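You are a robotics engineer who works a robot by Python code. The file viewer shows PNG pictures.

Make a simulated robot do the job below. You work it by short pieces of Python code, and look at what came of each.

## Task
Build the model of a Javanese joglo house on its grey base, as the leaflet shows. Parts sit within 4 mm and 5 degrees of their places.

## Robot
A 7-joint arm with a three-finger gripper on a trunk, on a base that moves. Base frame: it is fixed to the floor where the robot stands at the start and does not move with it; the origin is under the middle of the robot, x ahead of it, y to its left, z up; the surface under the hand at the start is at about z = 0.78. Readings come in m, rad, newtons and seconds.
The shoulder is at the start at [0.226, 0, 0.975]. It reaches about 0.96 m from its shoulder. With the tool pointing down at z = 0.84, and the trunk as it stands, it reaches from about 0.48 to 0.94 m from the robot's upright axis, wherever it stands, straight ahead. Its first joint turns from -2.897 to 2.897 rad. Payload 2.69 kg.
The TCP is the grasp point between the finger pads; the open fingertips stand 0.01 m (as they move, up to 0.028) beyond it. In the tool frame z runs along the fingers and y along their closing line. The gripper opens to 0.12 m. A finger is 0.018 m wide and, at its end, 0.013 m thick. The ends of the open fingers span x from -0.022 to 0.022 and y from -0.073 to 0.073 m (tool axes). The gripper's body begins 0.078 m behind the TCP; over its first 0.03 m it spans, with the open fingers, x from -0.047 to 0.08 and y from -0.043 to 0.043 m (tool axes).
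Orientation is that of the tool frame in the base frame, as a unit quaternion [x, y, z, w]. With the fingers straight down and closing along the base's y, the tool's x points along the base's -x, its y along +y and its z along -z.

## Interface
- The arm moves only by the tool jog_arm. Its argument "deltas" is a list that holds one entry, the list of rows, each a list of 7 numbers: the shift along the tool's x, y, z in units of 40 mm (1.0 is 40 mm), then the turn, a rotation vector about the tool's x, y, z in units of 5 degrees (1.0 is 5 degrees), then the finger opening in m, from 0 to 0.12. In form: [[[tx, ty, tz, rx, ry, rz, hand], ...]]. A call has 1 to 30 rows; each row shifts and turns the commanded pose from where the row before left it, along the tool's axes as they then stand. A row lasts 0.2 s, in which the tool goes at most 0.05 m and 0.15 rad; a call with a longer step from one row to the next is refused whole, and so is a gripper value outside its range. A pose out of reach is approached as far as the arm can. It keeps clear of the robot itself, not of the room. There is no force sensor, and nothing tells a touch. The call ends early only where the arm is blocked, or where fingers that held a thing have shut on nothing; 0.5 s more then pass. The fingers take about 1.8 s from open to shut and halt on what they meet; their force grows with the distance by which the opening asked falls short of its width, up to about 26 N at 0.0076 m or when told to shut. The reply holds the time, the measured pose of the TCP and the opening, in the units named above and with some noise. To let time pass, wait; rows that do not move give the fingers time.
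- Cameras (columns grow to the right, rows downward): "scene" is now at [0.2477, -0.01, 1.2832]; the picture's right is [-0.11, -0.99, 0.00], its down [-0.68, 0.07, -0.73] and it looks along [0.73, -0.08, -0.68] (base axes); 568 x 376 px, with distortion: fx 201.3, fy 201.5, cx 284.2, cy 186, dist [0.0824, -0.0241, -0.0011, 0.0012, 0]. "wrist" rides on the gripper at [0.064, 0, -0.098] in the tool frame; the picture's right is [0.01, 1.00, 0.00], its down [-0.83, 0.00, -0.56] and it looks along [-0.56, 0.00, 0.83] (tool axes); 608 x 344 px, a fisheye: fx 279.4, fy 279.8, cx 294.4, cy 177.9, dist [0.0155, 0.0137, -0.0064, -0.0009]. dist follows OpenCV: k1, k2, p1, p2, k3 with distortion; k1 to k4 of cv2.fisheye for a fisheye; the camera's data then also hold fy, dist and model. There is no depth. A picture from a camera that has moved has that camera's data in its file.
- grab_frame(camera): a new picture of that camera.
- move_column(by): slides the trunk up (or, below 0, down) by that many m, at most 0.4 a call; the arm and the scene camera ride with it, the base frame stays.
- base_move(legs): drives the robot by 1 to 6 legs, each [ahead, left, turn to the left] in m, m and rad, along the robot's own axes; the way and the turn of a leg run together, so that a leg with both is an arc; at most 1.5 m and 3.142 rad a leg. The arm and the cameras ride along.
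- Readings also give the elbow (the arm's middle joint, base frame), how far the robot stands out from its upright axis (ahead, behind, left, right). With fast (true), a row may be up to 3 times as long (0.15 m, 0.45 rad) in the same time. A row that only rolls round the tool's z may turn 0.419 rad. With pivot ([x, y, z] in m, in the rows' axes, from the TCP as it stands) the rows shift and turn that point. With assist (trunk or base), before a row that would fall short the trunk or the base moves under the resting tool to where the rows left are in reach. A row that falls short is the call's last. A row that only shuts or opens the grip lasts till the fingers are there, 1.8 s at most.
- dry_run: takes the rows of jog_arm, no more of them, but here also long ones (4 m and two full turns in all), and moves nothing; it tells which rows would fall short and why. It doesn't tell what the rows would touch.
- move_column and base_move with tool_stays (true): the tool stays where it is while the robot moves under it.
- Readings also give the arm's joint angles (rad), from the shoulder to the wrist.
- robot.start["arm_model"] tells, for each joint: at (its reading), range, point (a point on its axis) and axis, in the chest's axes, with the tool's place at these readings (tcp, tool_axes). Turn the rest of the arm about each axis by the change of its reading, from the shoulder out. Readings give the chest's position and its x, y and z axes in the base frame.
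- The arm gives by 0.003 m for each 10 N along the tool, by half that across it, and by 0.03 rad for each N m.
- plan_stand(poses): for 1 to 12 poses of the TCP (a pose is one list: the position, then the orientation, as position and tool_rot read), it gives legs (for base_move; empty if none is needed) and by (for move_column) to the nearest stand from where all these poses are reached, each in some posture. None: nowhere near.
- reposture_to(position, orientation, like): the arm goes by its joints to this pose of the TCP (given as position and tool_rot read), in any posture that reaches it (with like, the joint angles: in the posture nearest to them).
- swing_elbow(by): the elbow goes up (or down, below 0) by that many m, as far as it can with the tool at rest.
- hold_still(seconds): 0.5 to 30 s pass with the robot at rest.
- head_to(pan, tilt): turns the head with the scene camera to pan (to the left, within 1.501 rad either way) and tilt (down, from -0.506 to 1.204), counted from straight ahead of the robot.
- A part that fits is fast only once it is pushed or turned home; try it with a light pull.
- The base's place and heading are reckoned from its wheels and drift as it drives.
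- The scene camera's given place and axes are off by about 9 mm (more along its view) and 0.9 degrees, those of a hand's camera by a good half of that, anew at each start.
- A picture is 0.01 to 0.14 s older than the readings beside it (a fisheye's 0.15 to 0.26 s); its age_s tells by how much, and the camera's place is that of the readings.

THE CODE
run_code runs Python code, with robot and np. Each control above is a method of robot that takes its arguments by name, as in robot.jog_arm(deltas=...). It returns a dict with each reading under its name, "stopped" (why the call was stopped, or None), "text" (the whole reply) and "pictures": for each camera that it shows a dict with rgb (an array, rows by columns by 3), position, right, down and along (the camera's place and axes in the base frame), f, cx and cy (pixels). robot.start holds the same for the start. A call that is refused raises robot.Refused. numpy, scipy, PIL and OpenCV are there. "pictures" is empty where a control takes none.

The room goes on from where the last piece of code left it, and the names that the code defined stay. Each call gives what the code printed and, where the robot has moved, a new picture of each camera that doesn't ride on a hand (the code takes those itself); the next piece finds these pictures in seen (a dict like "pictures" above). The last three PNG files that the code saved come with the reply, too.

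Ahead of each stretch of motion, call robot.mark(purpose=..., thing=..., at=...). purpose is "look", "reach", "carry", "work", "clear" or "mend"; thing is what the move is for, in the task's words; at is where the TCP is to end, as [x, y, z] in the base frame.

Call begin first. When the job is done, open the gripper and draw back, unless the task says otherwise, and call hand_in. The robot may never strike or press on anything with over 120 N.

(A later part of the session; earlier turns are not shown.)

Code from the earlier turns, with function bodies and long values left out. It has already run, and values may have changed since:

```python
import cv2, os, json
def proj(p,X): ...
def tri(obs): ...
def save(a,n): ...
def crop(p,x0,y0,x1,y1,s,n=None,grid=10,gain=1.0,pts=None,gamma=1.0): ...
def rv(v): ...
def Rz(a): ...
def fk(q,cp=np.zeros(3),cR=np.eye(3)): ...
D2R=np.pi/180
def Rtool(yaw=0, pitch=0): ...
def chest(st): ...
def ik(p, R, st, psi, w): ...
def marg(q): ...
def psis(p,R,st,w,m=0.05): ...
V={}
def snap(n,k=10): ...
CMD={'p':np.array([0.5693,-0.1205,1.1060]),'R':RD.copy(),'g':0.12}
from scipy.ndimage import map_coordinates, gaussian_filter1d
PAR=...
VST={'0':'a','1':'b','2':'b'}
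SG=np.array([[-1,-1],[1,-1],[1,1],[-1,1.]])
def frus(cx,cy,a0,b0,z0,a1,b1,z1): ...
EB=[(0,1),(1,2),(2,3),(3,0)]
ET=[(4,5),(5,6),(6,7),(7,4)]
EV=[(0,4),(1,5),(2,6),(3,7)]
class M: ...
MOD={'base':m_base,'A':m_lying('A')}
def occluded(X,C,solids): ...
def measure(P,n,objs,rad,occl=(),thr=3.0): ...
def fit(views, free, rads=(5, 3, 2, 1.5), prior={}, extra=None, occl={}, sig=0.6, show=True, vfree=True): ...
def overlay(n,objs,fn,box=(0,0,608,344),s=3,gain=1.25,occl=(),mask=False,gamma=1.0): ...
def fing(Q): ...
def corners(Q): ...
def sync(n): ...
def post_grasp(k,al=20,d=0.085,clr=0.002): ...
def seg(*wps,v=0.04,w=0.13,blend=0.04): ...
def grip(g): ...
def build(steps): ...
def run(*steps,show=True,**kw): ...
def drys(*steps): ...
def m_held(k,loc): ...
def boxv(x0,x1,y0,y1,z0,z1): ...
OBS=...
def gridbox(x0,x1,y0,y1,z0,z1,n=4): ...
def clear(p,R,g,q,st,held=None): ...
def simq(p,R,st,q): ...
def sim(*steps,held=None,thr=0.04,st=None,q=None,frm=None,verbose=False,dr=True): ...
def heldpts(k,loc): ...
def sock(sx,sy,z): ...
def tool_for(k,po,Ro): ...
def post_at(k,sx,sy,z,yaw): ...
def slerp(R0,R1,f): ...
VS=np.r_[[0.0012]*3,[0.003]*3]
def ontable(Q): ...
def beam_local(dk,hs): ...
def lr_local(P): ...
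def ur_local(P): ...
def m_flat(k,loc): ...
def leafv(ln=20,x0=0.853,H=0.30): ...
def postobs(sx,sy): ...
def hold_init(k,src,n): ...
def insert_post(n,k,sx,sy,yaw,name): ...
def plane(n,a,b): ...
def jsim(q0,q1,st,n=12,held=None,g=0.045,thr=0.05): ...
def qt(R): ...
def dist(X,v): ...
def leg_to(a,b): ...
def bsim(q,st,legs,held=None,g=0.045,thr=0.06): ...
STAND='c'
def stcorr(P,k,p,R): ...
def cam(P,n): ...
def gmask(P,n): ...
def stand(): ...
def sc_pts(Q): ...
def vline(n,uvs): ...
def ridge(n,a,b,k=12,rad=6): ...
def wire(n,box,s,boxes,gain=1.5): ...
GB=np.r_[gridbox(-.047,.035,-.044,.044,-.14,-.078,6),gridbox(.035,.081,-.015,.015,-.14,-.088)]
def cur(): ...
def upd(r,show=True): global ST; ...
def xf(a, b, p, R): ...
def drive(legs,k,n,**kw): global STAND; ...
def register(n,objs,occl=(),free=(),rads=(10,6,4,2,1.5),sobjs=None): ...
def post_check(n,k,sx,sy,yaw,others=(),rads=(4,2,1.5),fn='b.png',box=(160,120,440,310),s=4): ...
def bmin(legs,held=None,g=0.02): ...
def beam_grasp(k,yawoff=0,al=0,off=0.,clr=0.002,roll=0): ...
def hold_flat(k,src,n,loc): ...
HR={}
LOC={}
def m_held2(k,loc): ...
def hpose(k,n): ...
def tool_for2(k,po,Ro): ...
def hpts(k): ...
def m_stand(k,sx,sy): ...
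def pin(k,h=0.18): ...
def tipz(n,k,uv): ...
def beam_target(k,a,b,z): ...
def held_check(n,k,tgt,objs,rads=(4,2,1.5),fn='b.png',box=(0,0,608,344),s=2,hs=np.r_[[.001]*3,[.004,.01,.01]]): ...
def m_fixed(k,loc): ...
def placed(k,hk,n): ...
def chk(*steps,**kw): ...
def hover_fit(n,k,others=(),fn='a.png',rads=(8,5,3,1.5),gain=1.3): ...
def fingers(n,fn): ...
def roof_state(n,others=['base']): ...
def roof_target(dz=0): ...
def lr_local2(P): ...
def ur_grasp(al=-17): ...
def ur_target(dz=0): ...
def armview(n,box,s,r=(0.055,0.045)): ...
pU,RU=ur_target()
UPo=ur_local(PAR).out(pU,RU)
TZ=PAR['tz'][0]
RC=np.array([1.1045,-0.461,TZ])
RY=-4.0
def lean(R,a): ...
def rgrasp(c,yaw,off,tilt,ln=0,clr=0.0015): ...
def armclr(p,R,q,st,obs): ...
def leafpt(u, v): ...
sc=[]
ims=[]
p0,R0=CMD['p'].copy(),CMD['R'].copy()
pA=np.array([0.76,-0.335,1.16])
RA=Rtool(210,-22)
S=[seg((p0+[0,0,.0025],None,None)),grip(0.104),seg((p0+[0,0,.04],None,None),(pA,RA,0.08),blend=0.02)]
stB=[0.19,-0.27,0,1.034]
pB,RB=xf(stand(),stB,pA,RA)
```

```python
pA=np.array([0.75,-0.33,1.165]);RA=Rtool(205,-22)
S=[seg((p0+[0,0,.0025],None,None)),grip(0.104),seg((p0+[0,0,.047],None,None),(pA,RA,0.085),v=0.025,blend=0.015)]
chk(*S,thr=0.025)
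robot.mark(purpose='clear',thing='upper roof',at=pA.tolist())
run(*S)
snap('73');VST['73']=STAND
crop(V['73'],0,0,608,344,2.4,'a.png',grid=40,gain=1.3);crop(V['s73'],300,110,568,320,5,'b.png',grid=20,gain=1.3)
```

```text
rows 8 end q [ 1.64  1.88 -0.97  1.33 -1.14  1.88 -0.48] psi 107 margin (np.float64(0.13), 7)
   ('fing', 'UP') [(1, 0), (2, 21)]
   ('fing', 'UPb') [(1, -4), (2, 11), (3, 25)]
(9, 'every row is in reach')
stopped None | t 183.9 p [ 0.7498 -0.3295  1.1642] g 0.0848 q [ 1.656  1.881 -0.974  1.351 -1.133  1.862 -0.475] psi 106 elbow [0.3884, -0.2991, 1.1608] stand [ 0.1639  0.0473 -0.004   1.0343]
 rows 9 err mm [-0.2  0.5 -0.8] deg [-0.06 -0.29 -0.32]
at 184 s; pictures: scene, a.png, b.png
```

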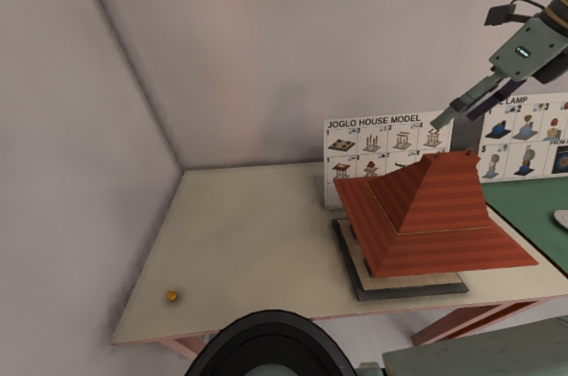

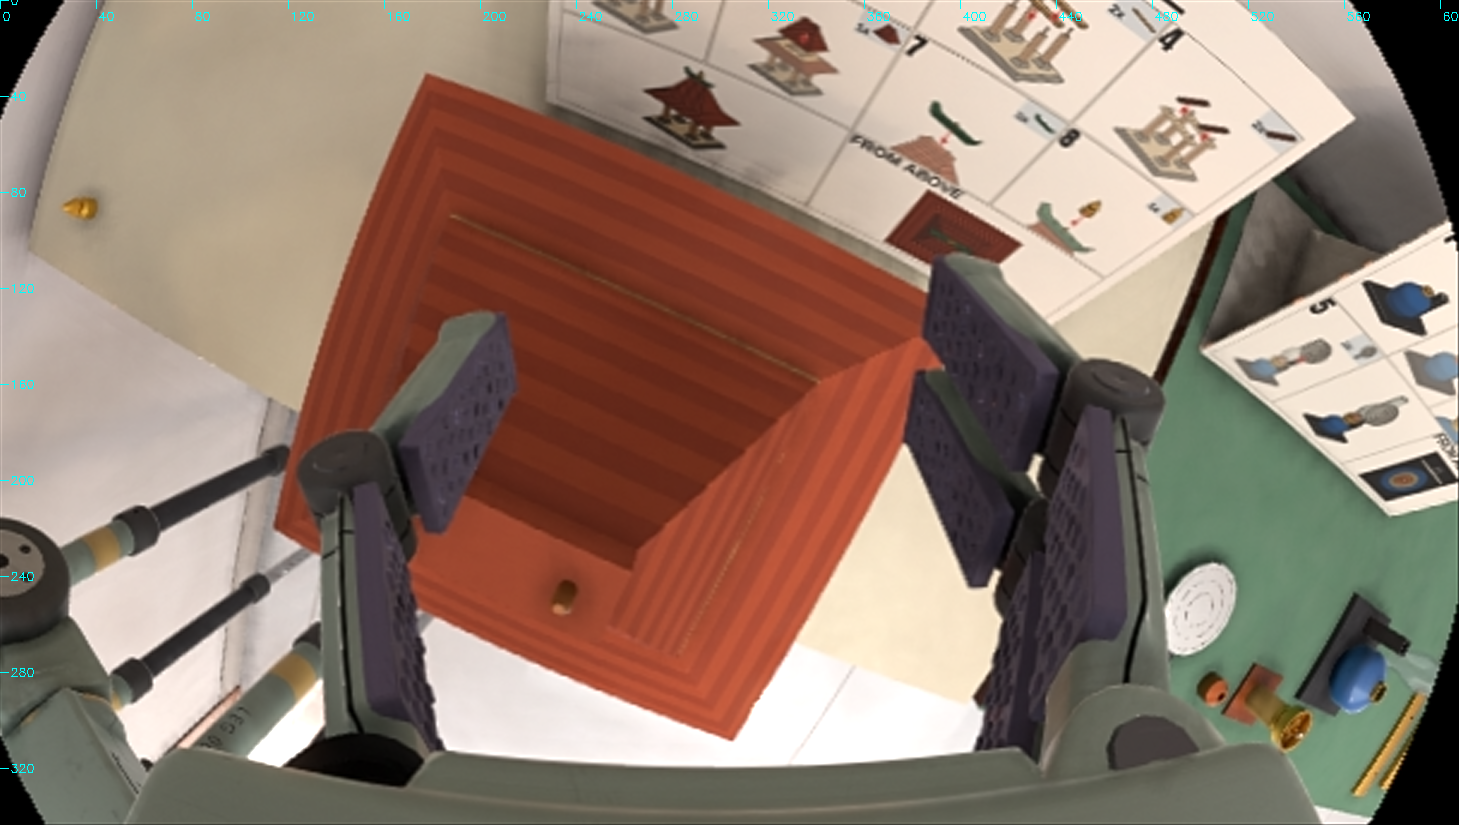

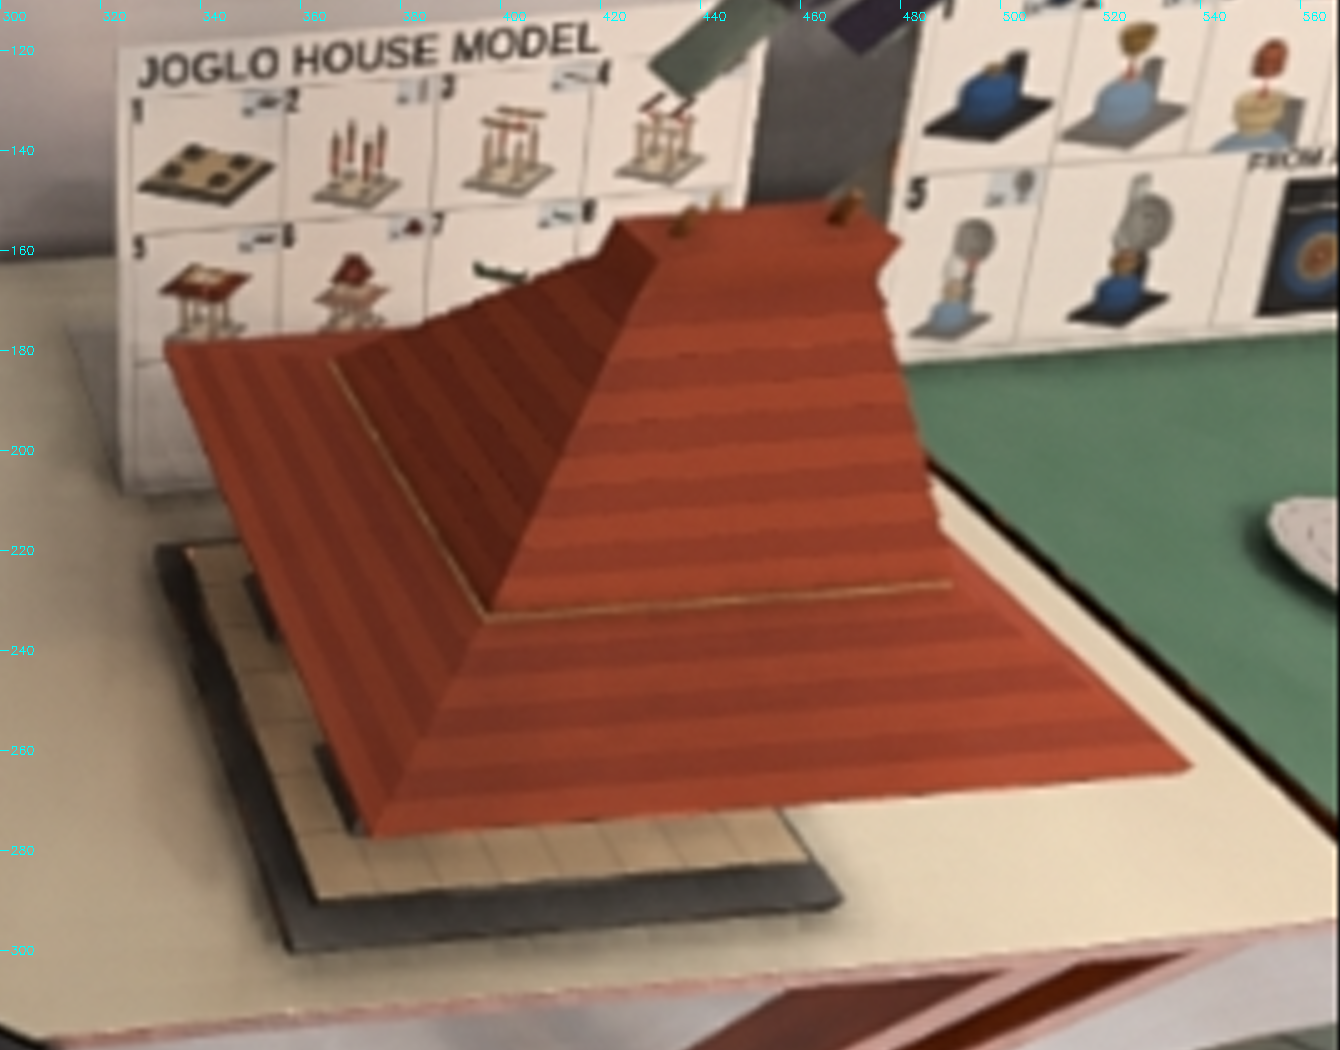

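```python
print(VS)
PAR['UP']=np.r_[pU,0,0,0];HR['UP']=RU;LOC['UP']=ur_local;MOD['UP']=m_fixed('UP',ur_local)
overlay('73',['UP','RF'],'a.png',box=(90,10,420,320),s=4)
print(tri([(cam(PAR,'73'),np.array([564,49.5])),(cam(PAR,'s73'),np.array([454.5,109.3]))]))
for n in['s43','s73']: print(proj(cam(PAR,n),np.array([[1.005,-0.567,1.039],[1.075,-0.73,1.04]])))
print(tri([(cam(PAR,'s43'),np.array([412.3,91.5])),(cam(PAR,'s73'),np.array([454.5,109.3]))]))
print(tri([(cam(PAR,'s43'),np.array([443.7,82.7])),(cam(PAR,'s73'),np.array([488,97]))]))
```

```text
[0.0012 0.0012 0.0012 0.003  0.003  0.003 ]
(array([ 1.0074, -0.5713,  1.0408]), [array([-0.19, -0.52]), array([0.27, 0.03])])
[[411.9527  92.5222]
 [443.0201  83.2703]]
[[453.6179 110.2908]
 [486.6309  98.0806]]
(array([ 1.0003, -0.5633,  1.0444]), [array([-0.01,  0.01]), array([ 0.01, -0.01])])
(array([ 1.0736, -0.7306,  1.0432]), [array([ 0.15, -0.21]), array([-0.2 ,  0.24])])
at 184 s; pictures: a.png
```

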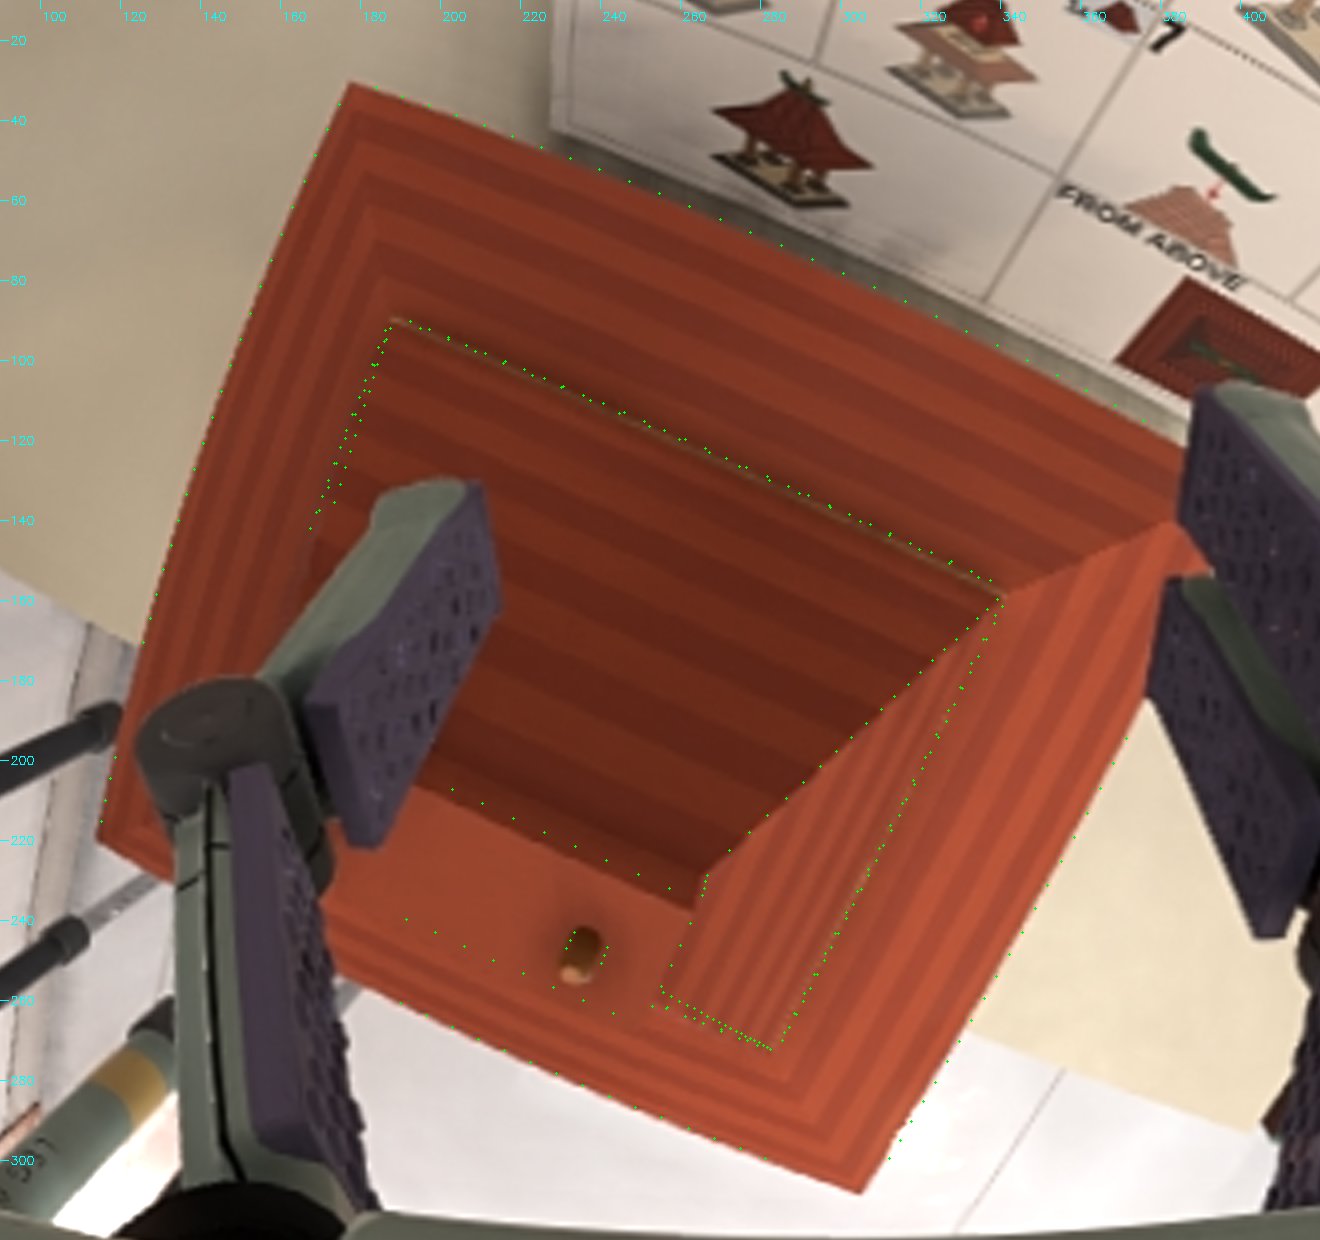

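```python
def eav_local(P):
    a,b,z0,c,d,z1,e,f,r=P['lrd'];m=M();o=np.c_[SG*[a,b],[z0]*4]
    for i,j in EB: m.line(o[i],o[j],30)
    return m
MOD['EAV']=lambda P,n=None: eav_local(P).out(P['RF'][:3],rv(P['RF'][3:])@HR['RF'])
def ut_local(P):
    a,b,z0,c,d,z1,z2,py,ph,pr=P['urd'];m=M();m.solid(frus(0,0,a,b,z0,c,d,z1),EV,(20,20,20));m.solid(frus(0,0,c,d,z1,c,d,z2),ET+EV,(5,14,4))
    for s in(-1,1): m.cyl([0,s*py,z2],[0,s*py,z2+ph*.8],pr,4)
    return m
MOD['UP']=m_fixed('UP',ut_local)
fit({'73':['EAV']},[],rads=(4,2,1.5),sig=0.3,occl={'73':['UP']})
fit({'73':['EAV','UP']},['UP'],rads=(2.5,1.5,1.2),sig=0.3,prior={'UP':(np.r_[pU,0,0,0],np.r_[.002,.002,.002,.005,.005,.02])})
print((PAR['UP'][:3]-pU)*1000)
overlay('73',['UP','EAV'],'a.png',box=(90,10,420,320),s=4)
OBS['leaf']=np.array([[x,y,z] for y in(-0.57,-0.145) for x,z in[(0.855,0.779),(0.861,0.779),(1.003,1.042),(1.011,1.040)]])
robot.mark(purpose='look',thing='floor on the way to the ridge',at=CMD['p'].tolist())
r=upd(robot.head_to(pan=-1.0,tilt=0.85));snap('74');VST['74']=STAND
crop(V['s74'],0,0,568,376,2.5,'b.png',grid=40,pts=proj(cam(PAR,'s74'),np.array([[0.22+.33*np.cos(t),-0.6+.33*np.sin(t),0] for t in np.linspace(-3.6,0.6,16)])))
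```

```text
{('73', 'EAV'): (88, 0.05)}
  v73 [ 1.1 -0.5  0.4  0.4 -0.3  3.8] +- [0.4 0.5 0.2 1.9 1.5 0.7]
{('73', 'EAV'): (88, 0.05), ('73', 'UP'): (71, 0.13)}
  UP [ 680.7 -290.3  987.     1.2   -0.1    1.6] +- [0.3 0.5 0.4 3.4 2.3 5. ]
  v73 [ 1.1 -0.5  0.4  0.3 -0.3  3.8] +- [0.4 0.5 0.2 1.8 1.5 0.7]
[0.0835 0.0289 3.2977]
stopped None | t 185.4 p [ 0.7498 -0.3295  1.1641] g 0.0848 q [ 1.658  1.881 -0.972  1.353 -1.133  1.862 -0.473] psi 106 elbow [0.3884, -0.2991, 1.1608] stand [ 0.164   0.0472 -0.004   1.0342]
at 185 s; pictures: scene, a.png, b.png
```

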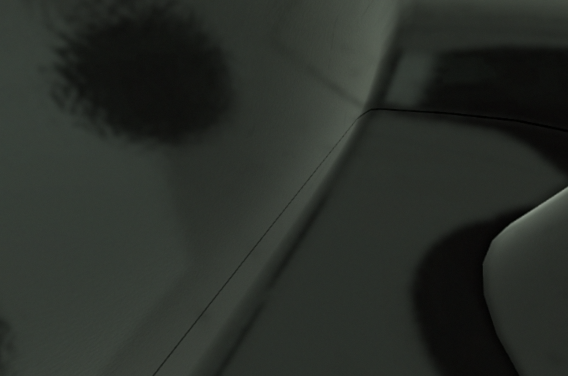

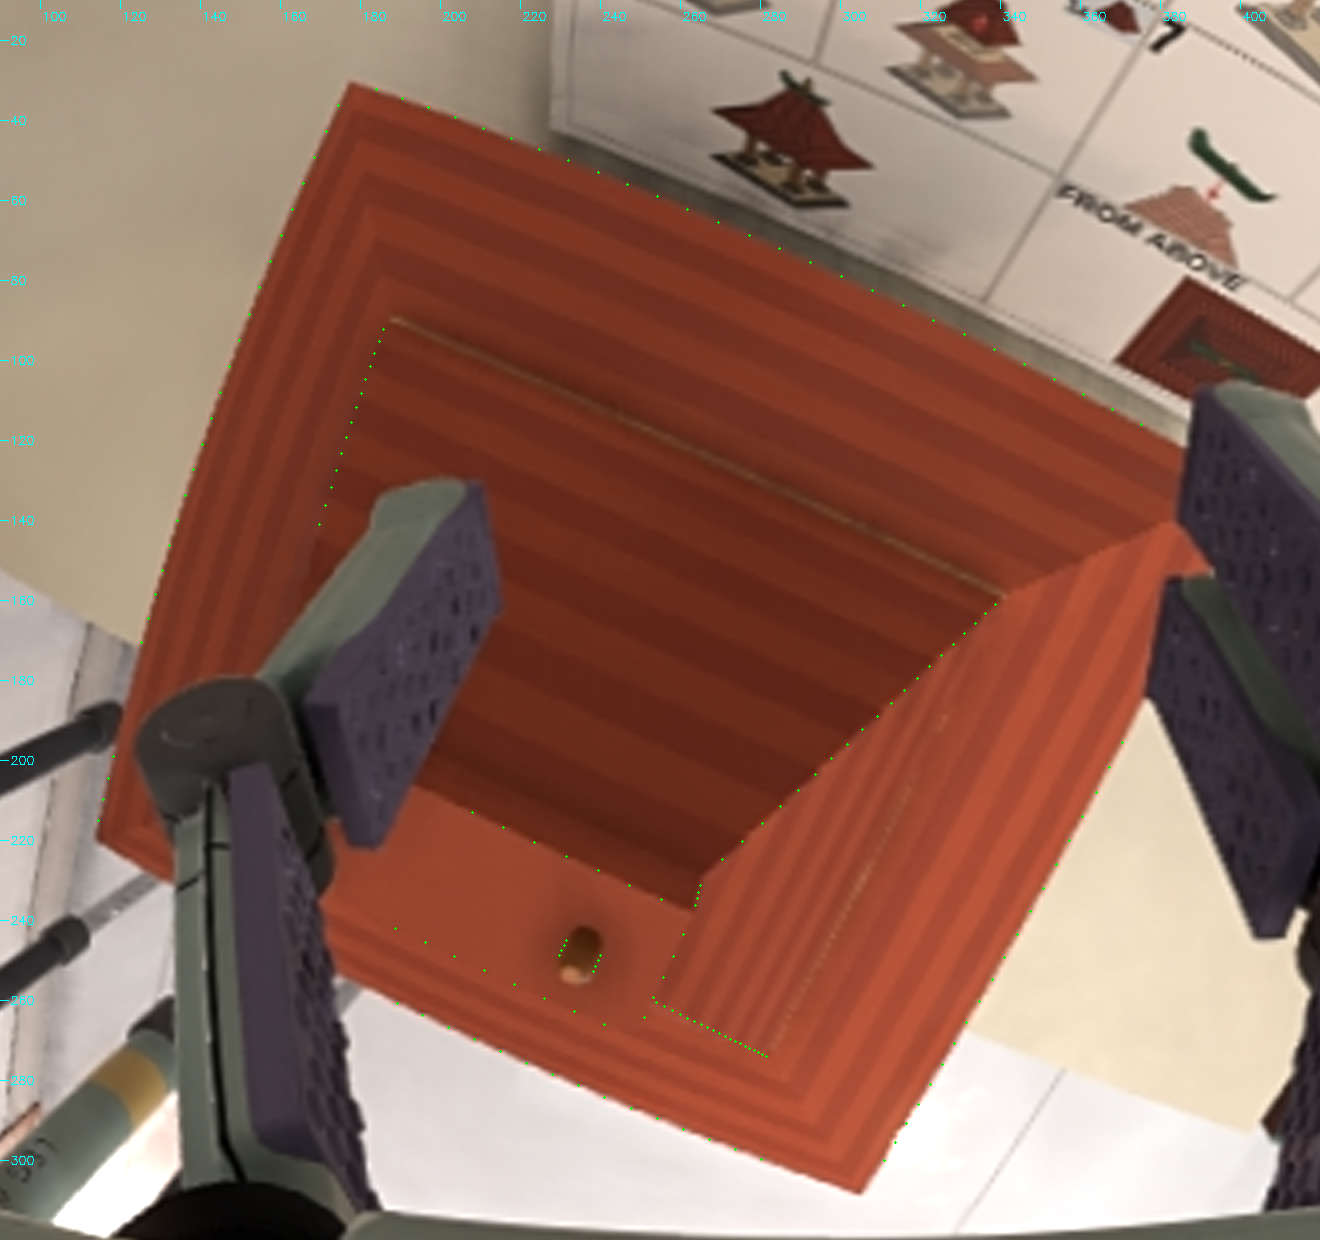

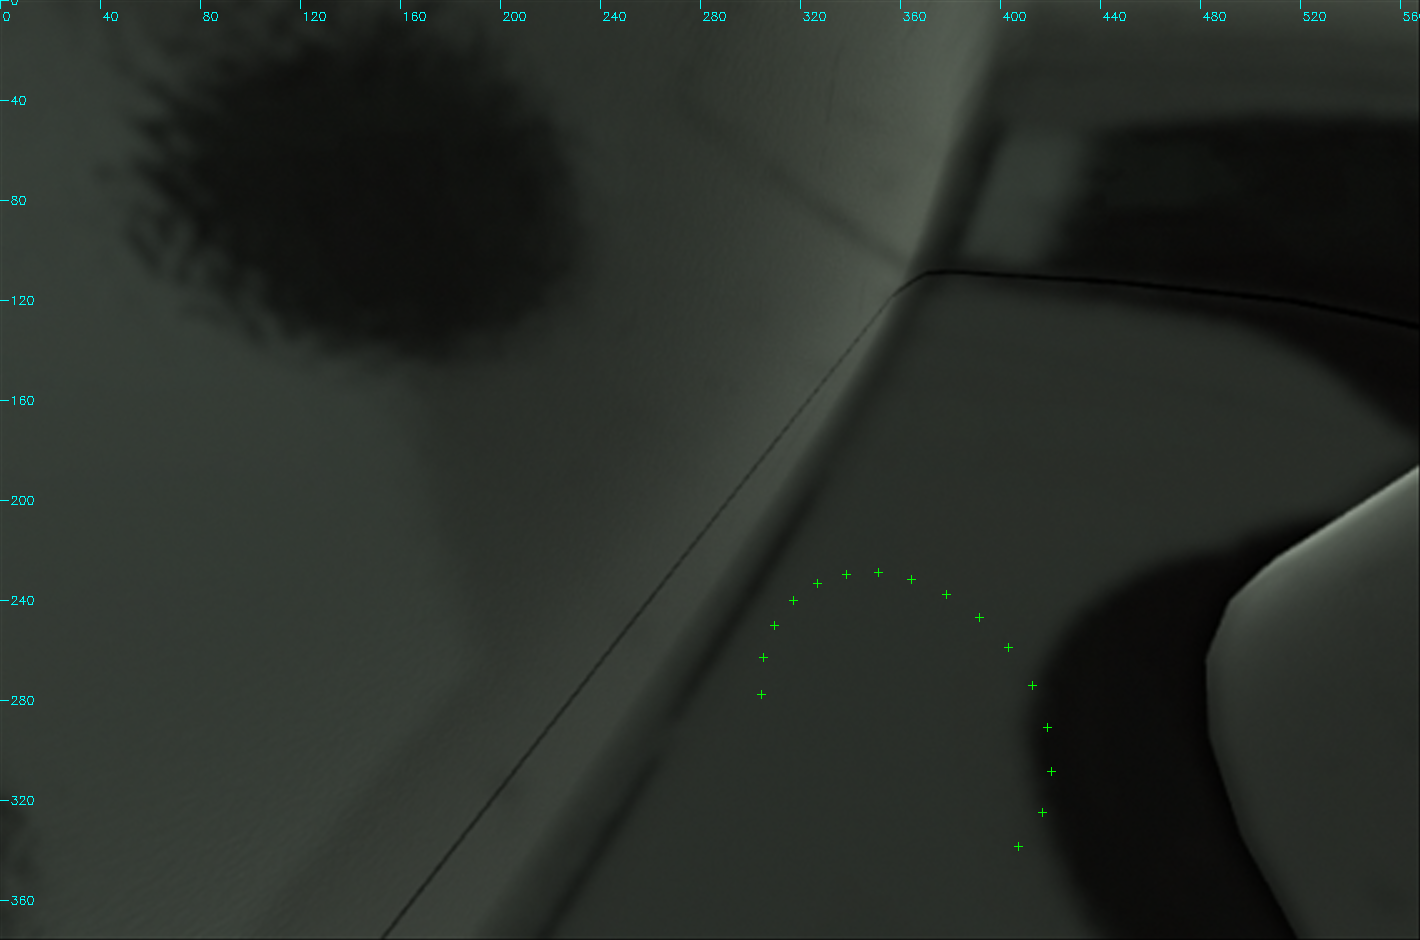

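```python
print(PAR['lrd'],PAR['RF'])
cR_=PAR['RF'][:3]+[0,0,PAR['lrd'][5]];a_,b_=PAR['lrd'][3:5]
def prof(n,A,B,N=60):
    c=cam(PAR,n);X=np.linspace(A,B,N);u=proj(c,X);t=np.gradient(u,axis=0);t/=np.linalg.norm(t,axis=1)[:,None];nn=np.c_[-t[:,1],t[:,0]];s=np.arange(-5,5.01,.25)
    pp=u[:,None]+s[None,:,None]*nn[:,None];pr=np.stack([map_coordinates(c['rgb'][...,ch],[pp[...,1],pp[...,0]],order=1) for ch in range(3)],-1).mean(0)
    out=(X.mean(0)-cR_);out/=np.linalg.norm(out)
    kz=((proj(c,X+[0,0,.001])-u)*nn).sum(1).mean();ko=((proj(c,X+out*.001)-u)*nn).sum(1).mean()
    return s,pr,kz,ko
E={'front':([-a_,-.06,0],[-a_,.06,0]),'left':([-.05,b_,0],[.05,b_,0]),'back':([a_,-.06,0],[a_,.06,0]),'right':([-.05,-b_,0],[.05,-b_,0])}
for n,k in[('s72','front'),('s72','left'),('s73','front'),('s73','left'),('73','back'),('73','right')]:
    s,pr,kz,ko=prof(n,cR_+E[k][0],cR_+E[k][1]);r0=np.r_[pr[:6],pr[-6:]];ratio=(r0[:,1]/r0[:,0]).mean();y=pr[:,1]-ratio*pr[:,0]
    print(n,k,'px/mm up %.2f out %.2f'%(kz,ko),'ratio %.2f'%ratio,'integral %.1f'%(y.sum()*.25),'peak at',s[y.argmax()],pr[y.argmax()],r0.mean(0))
for n in['s68','s69','s70','s71','70','71']:
    c=cam(PAR,n);u=proj(c,cR_+np.array([[-.066,0,0],[0,.08,0],[.066,0,0],[-.1,0,0]])).round().astype(int);print(n,[c['rgb'][v,w].round().tolist() for w,v in u if 0<=v<344 and 0<=w<568])
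save(np.concatenate([crop(V[n],340,150,520,250,8,gain=1.3) for n in['s69','s73']],0),'a.png')
sc=[]
k0=[k for k in PAR if k.startswith('U') or k.startswith('ur')];print({k:PAR[k] for k in k0})
```

```text
[0.1358 0.1507 0.0049 0.0748 0.0899 0.0398 0.0401 0.055  0.0047] [ 0.6806 -0.2903  0.9525  0.0007 -0.0019  0.0037]
s72 front px/mm up 0.28 out -0.47 ratio 0.44 integral 38.3 peak at -0.5 [116.3683  68.4434  45.9501] [116.1112  51.3699  33.7288]
s72 left px/mm up 0.28 out -0.41 ratio 0.42 integral 20.4 peak at -0.5 [77.7961 43.6106 28.6077] [73.7224 31.0046 19.3321]
s73 front px/mm up 0.28 out -0.47 ratio 0.44 integral 36.4 peak at -0.5 [112.6386  65.4606  43.8468] [113.1938  49.7391  32.3957]
s73 left px/mm up 0.28 out -0.41 ratio 0.42 integral 23.1 peak at -0.25 [81.3176 46.4274 30.9622] [76.1334 32.3271 20.4633]
73 back px/mm up -0.04 out 0.97 ratio 0.42 integral 26.4 peak at -0.5 [81.5122 45.0691 28.472 ] [86.2963 36.5628 22.7147]
73 right px/mm up 0.19 out 0.89 ratio 0.45 integral 15.5 peak at -0.25 [126.1727  62.6472  42.9608] [124.6572  56.2584  38.6299]
s68 [[165.0, 129.0, 81.0], [160.0, 123.0, 77.0], [163.0, 125.0, 79.0], [126.0, 57.0, 40.0]]
s69 [[167.0, 130.0, 81.0], [160.0, 124.0, 77.0], [161.0, 124.0, 79.0], [127.0, 57.0, 40.0]]
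s70 [[167.0, 131.0, 82.0], [161.0, 125.0, 77.0], [162.0, 126.0, 79.0], [128.0, 58.0, 40.0]]
s71 [[77.0, 52.0, 30.0], [36.0, 18.0, 6.0], [72.0, 30.0, 18.0], [111.0, 50.0, 35.0]]
70 []
71 [[125.0, 56.0, 39.0], [93.0, 42.0, 28.0], [96.0, 41.0, 27.0], [120.0, 52.0, 35.0]]
{'urd': array([0.0742, 0.0892, 0.0088, 0.013 , 0.0419, 0.113 , 0.1276, 0.0279, 0.012 , 0.003 ]), 'UR': array([1.0201, 0.1714, 0.3142]), 'UP': array([ 0.6807, -0.2903,  0.987 ,  0.0012, -0.0001,  0.0016])}
at 185 s; pictures: a.png
```

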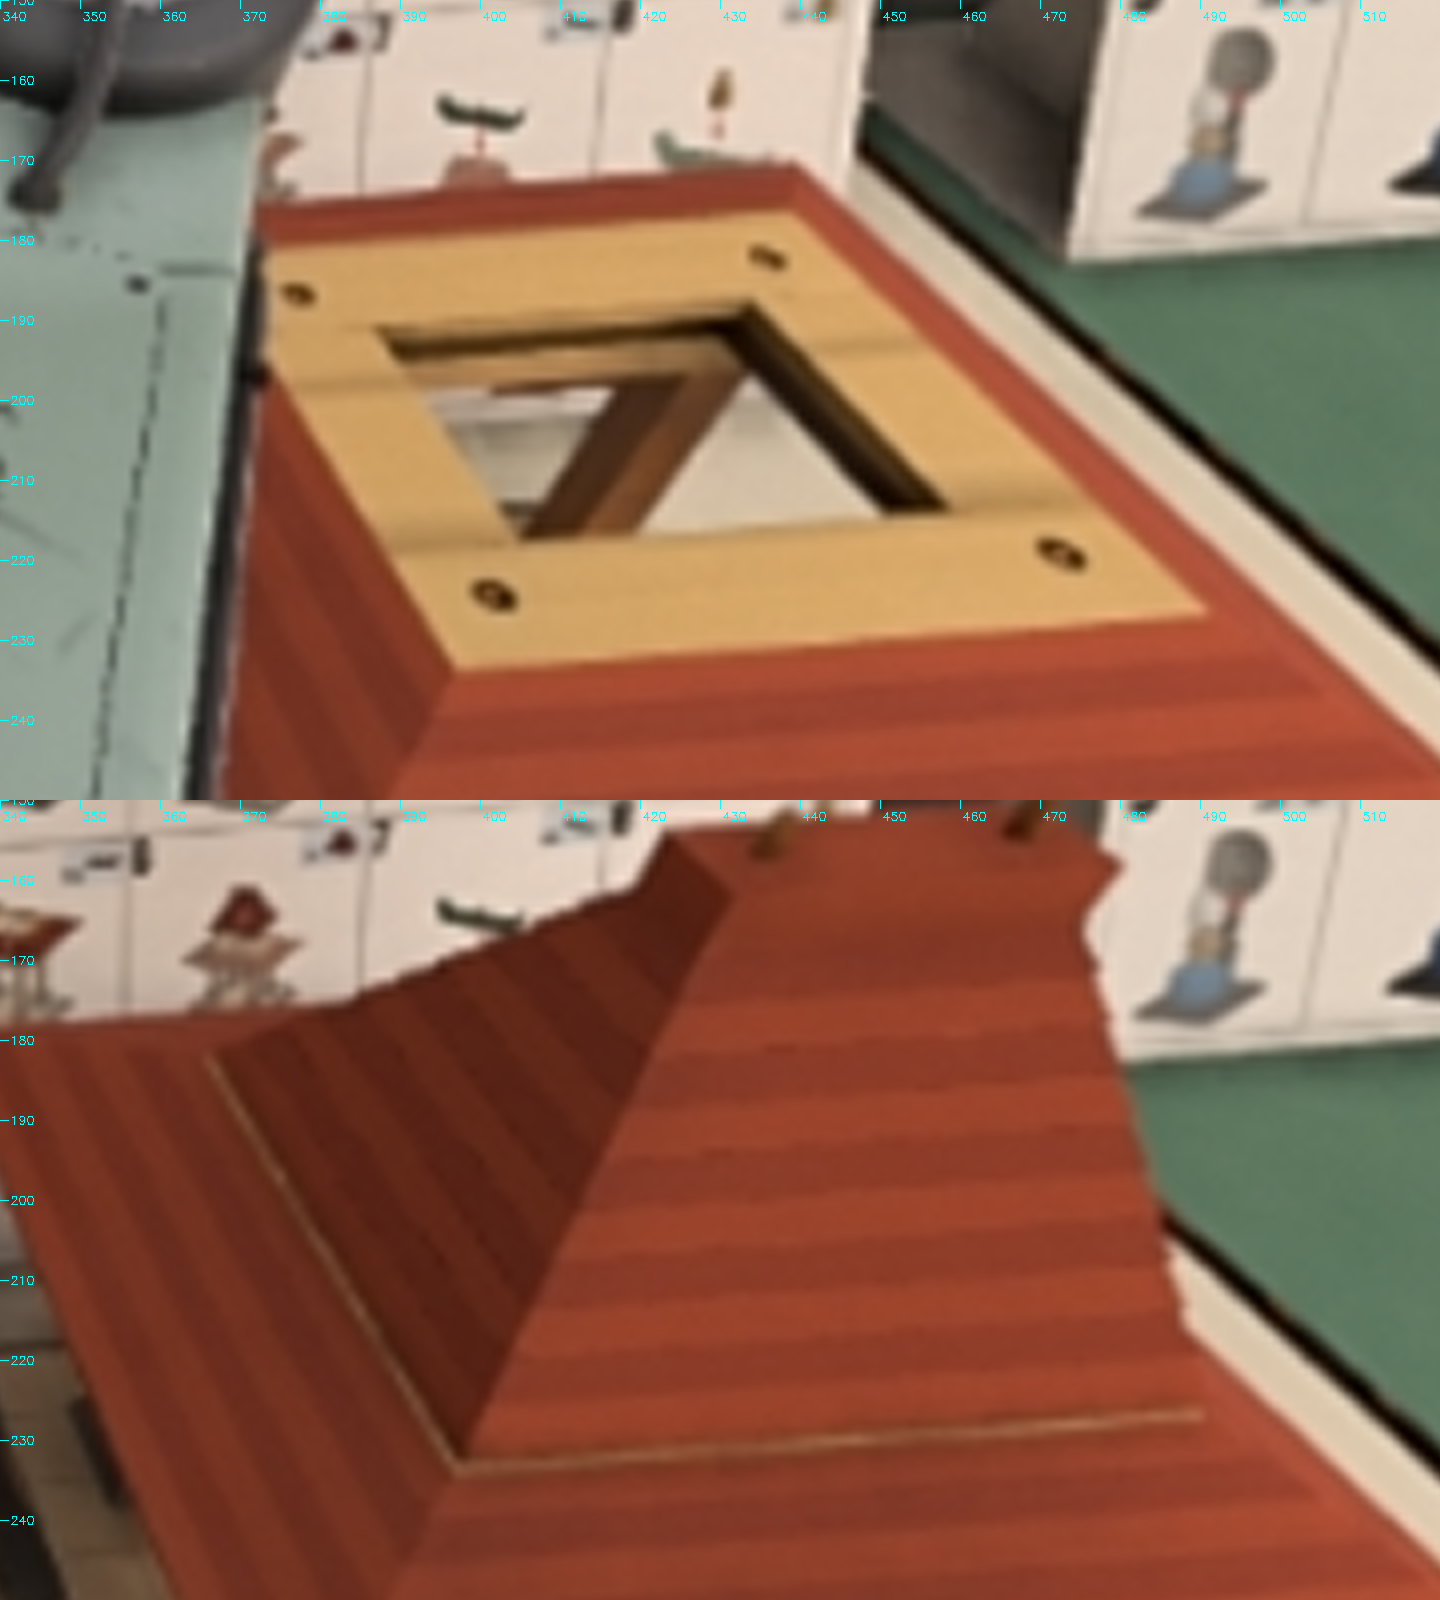

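```python
cU=np.r_[PAR['UR'][:2],TZ];RUt=Rz(PAR['UR'][2]);out=[]
for n in V:
    try: k=int(n.strip('sb'))
    except: continue
    if k>69: continue
    try: c=cam(PAR,n)
    except: continue
    X=np.c_[SG*[.0742,.0892],[.0088]*4]@RUt.T+cU;cc=(X-c['position'])@c['R']
    if (cc[:,2]<0.02).all(): continue
    u=proj(c,X);H,W=c['rgb'].shape[:2];m=gmask(PAR,n)
    for i in range(4):
        if cc[i,2]>0.02 and 8<u[i,0]<W-8 and 8<u[i,1]<H-8 and not m[int(u[i,1]),int(u[i,0])] and not occluded(X[i:i+1]+(X[i]-cU)*.02,c['position'],MOD['UR'](PAR)['S'])[0]:
            d=X[i]-c['position'];out.append((round(float(np.linalg.norm(proj(c,X[i]+[0,0,.001])-u[i])),2),n,i,u[i],round(np.arcsin(-d[2]/np.linalg.norm(d))/D2R)))
out.sort(key=lambda a:-a[0]);print([(a,b,c,e) for a,b,c,d,e in out[:30]])
ims=[]
for k,n,i,u,e in out[:12]:
    X=np.r_[SG[i]*[.0742,.0892],0]@RUt.T+cU
    a=crop(V[n],u[0]-15,u[1]-15,u[0]+15.01,u[1]+15.01,12,gain=1.6,grid=0,pts=proj(cam(PAR,n),np.array([X,X+[0,0,.0088]])));cv2.putText(a,'%s %d el%d'%(n,i,e),(5,20),0,0.6,(0,255,255),1);ims.append(a)
save(np.concatenate([np.concatenate(ims[i:i+4],1) for i in(0,4,8)],0),'a.png')
print(hpose('hUR','71'),PAR['hUR'],cur(),p0+R0@PAR['hUR'][:3])
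save(np.concatenate([crop(V[n],340,140,520,245,8,gain=1.5) for n in['s71']],0),'b.png')
```

```text
[(1.52, '13', 0, 34), (1.19, '30', 2, 61), (1.17, '12', 0, 42), (1.08, '55', 2, 60), (0.98, '13', 1, 20), (0.89, '29', 2, 64), (0.86, '12', 1, 25), (0.84, '54', 2, 64), (0.63, '28', 0, 44), (0.49, '22', 0, 32), (0.49, '23', 0, 32), (0.49, '24', 0, 32), (0.49, '25', 0, 32), (0.49, '26', 0, 32), (0.49, '33', 0, 18), (0.47, '32', 0, 21), (0.47, '33', 3, 17), (0.46, '21', 0, 35), (0.46, '24', 3, 27), (0.45, '2', 0, 14), (0.45, '8', 0, 20), (0.45, '8b', 0, 20), (0.45, '9', 0, 20), (0.45, '10', 0, 20), (0.45, '22', 3, 27), (0.45, '23', 3, 27), (0.45, '25', 3, 27), (0.45, '26', 3, 27), (0.45, '32', 3, 19), (0.45, '34', 0, 18)]
(array([ 0.682 , -0.2908,  1.0018]), array([[ 0.9999, -0.0087,  0.0106],
       [ 0.0088,  0.9999, -0.0074],
       [-0.0105,  0.0075,  0.9999]])) [-0.0373 -0.0008  0.1367  0.0013 -0.0037 -0.0001] (array([ 0.7498, -0.3295,  1.1641]), array([[ 0.8417,  0.4154,  0.345 ],
       [ 0.3854, -0.9096,  0.155 ],
       [ 0.3782,  0.0026, -0.9257]])) [ 0.6803 -0.2903  0.9819]
at 185 s; pictures: a.png, b.png
```

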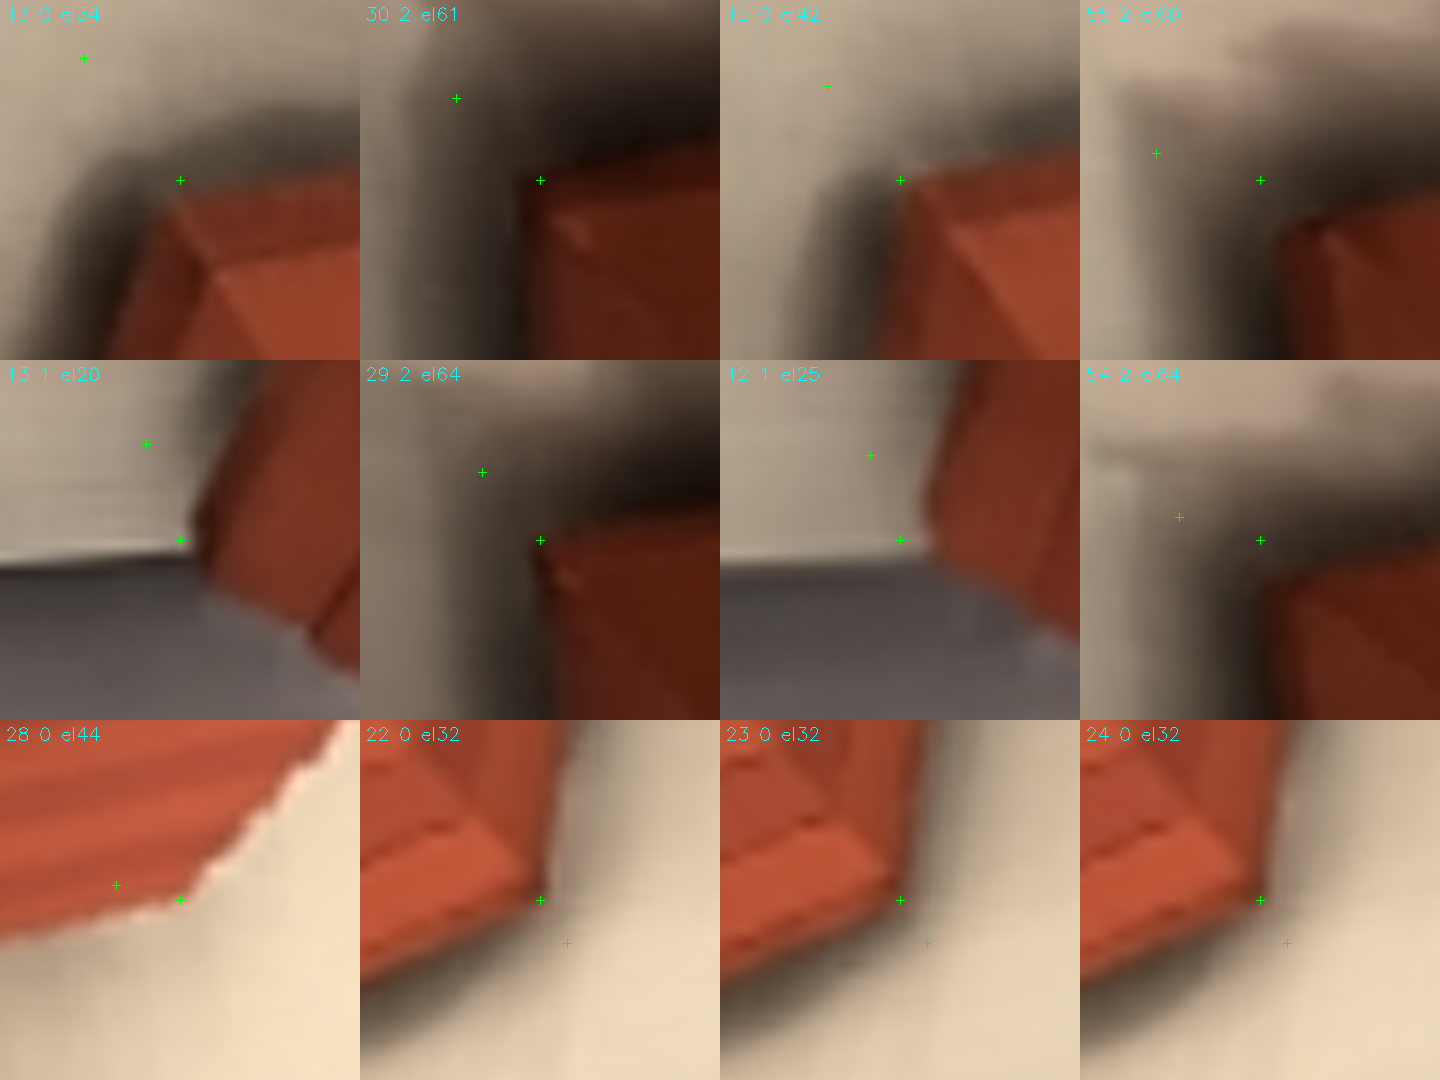

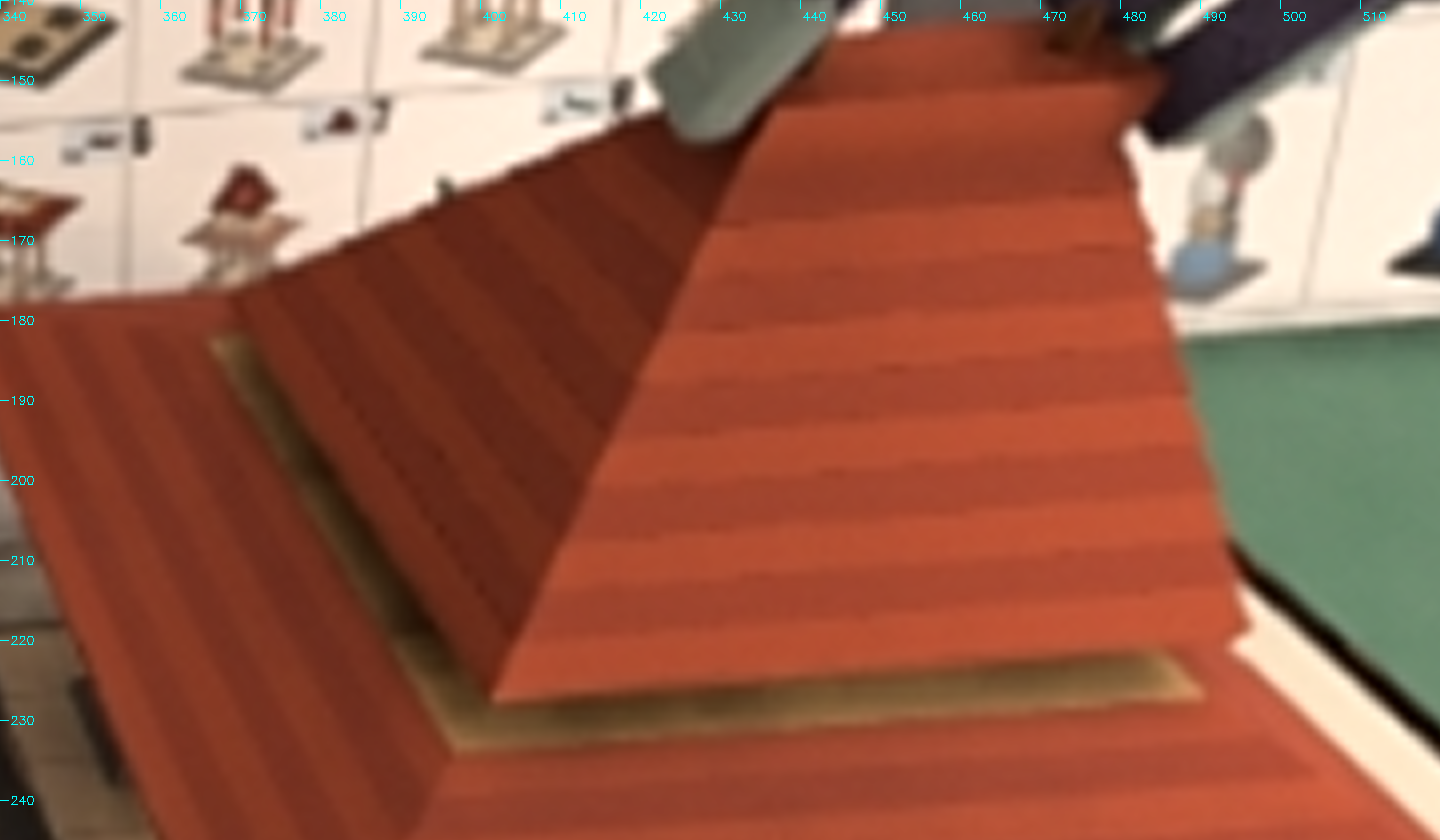

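```python
PAR['urd2']=np.array([0.074,0.089,0.007,0.011,0.013,0.0419,0.113,0.1276])
def ur2_local(P):
    a,b,z0,zl,c,d,z1,z2=P['urd2'];m=M();m.solid(frus(0,0,a,b,z0,a,b,zl),EB+ET+EV,(20,20,2));m.solid(frus(0,0,a,b,zl,c,d,z1),EV,(20,20,12));m.solid(frus(0,0,c,d,z1,c,d,z2),ET+EV,(8,20,4))
    return m
MOD['UR2']=m_flat('UR',ur2_local)
import copy;PB=copy.deepcopy(PAR)
vs=['12','13','22','28','29','30','33','54','55','68','69']
fit({n:['UR2'] for n in vs},['UR','urd2'],rads=(5,3,2,1.5,1.2),sig=0.4)
ims=[]
for n in['12','13','22','30','55','68']:
    ims.append(overlay(n,['UR2'],None,s=1.3,gain=1.6))
save(np.concatenate([np.concatenate(ims[i:i+2],1) for i in(0,2,4)],0),'a.png')
overlay('12',['UR2'],'b.png',s=2.5,gain=1.7);
```

```text
{('12', 'UR2'): (105, 0.1), ('13', 'UR2'): (73, 0.13), ('22', 'UR2'): (148, 0.08), ('28', 'UR2'): (110, 0.1), ('29', 'UR2'): (75, 0.19), ('30', 'UR2'): (57, 0.15), ('33', 'UR2'): (174, 0.14), ('54', 'UR2'): (46, 0.08), ('55', 'UR2'): (64, 0.07), ('68', 'UR2'): (268, 0.1), ('69', 'UR2'): (192, 0.12)}
  UR [1019.8  171.2  316.8] +- [0.4 0.4 0.9]
  urd2 [ 74.3  89.3   9.1   9.1  12.9  42.  113.  128. ] +- [0.1 0.1 0.5 0.5 0.  0.1 0.4 0.4]
  v12 [-1.7  0.5 -0.7  3.   4.8  0.6] +- [0.5 0.5 0.5 1.7 1.6 1.5]
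  v13 [-1.   0.  -0.5  0.9 -0.4  2.9] +- [0.5 0.6 0.6 2.2 1.9 1.9]
  v22 [ 0.1  0.1 -1.  -1.4  1.8 -0.8] +- [0.8 0.8 0.9 1.6 1.8 1.6]
  v28 [-0.8 -0.1  2.1  2.6  0.4  0.9] +- [0.4 0.5 0.5 1.3 1.  1.3]
  v29 [ 1.   0.1  0.5  2.7  2.3 -1.5] +- [0.5 0.5 0.5 2.  1.8 1.5]
  v30 [ 1.6 -0.7 -0.1  1.2  1.5  0.9] +- [0.4 0.5 0.6 2.2 2.2 1.4]
  v33 [ 0.1  0.7  0.5  1.6  3.7 -0.3] +- [0.9 0.9 0.9 1.5 1.7 1.6]
  v54 [ 0.4 -0.6  0.2 -0.9 -0.1  1. ] +- [0.5 0.5 0.6 2.8 2.7 1.6]
  v55 [ 0.9  0.4 -0.2  0.5 -0.1  1.9] +- [0.4 0.5 0.5 2.5 1.9 1.4]
  v68 [ 0.2 -0.5 -0.5 -0.2 -0.6  0.8] +- [0.4 0.4 0.5 0.5 0.5 1.1]
  v69 [-0.7  0.1 -0.4  2.  -2.8  2.3] +- [0.4 0.4 0.4 0.9 0.5 1.1]
at 185 s; pictures: a.png, b.png
```

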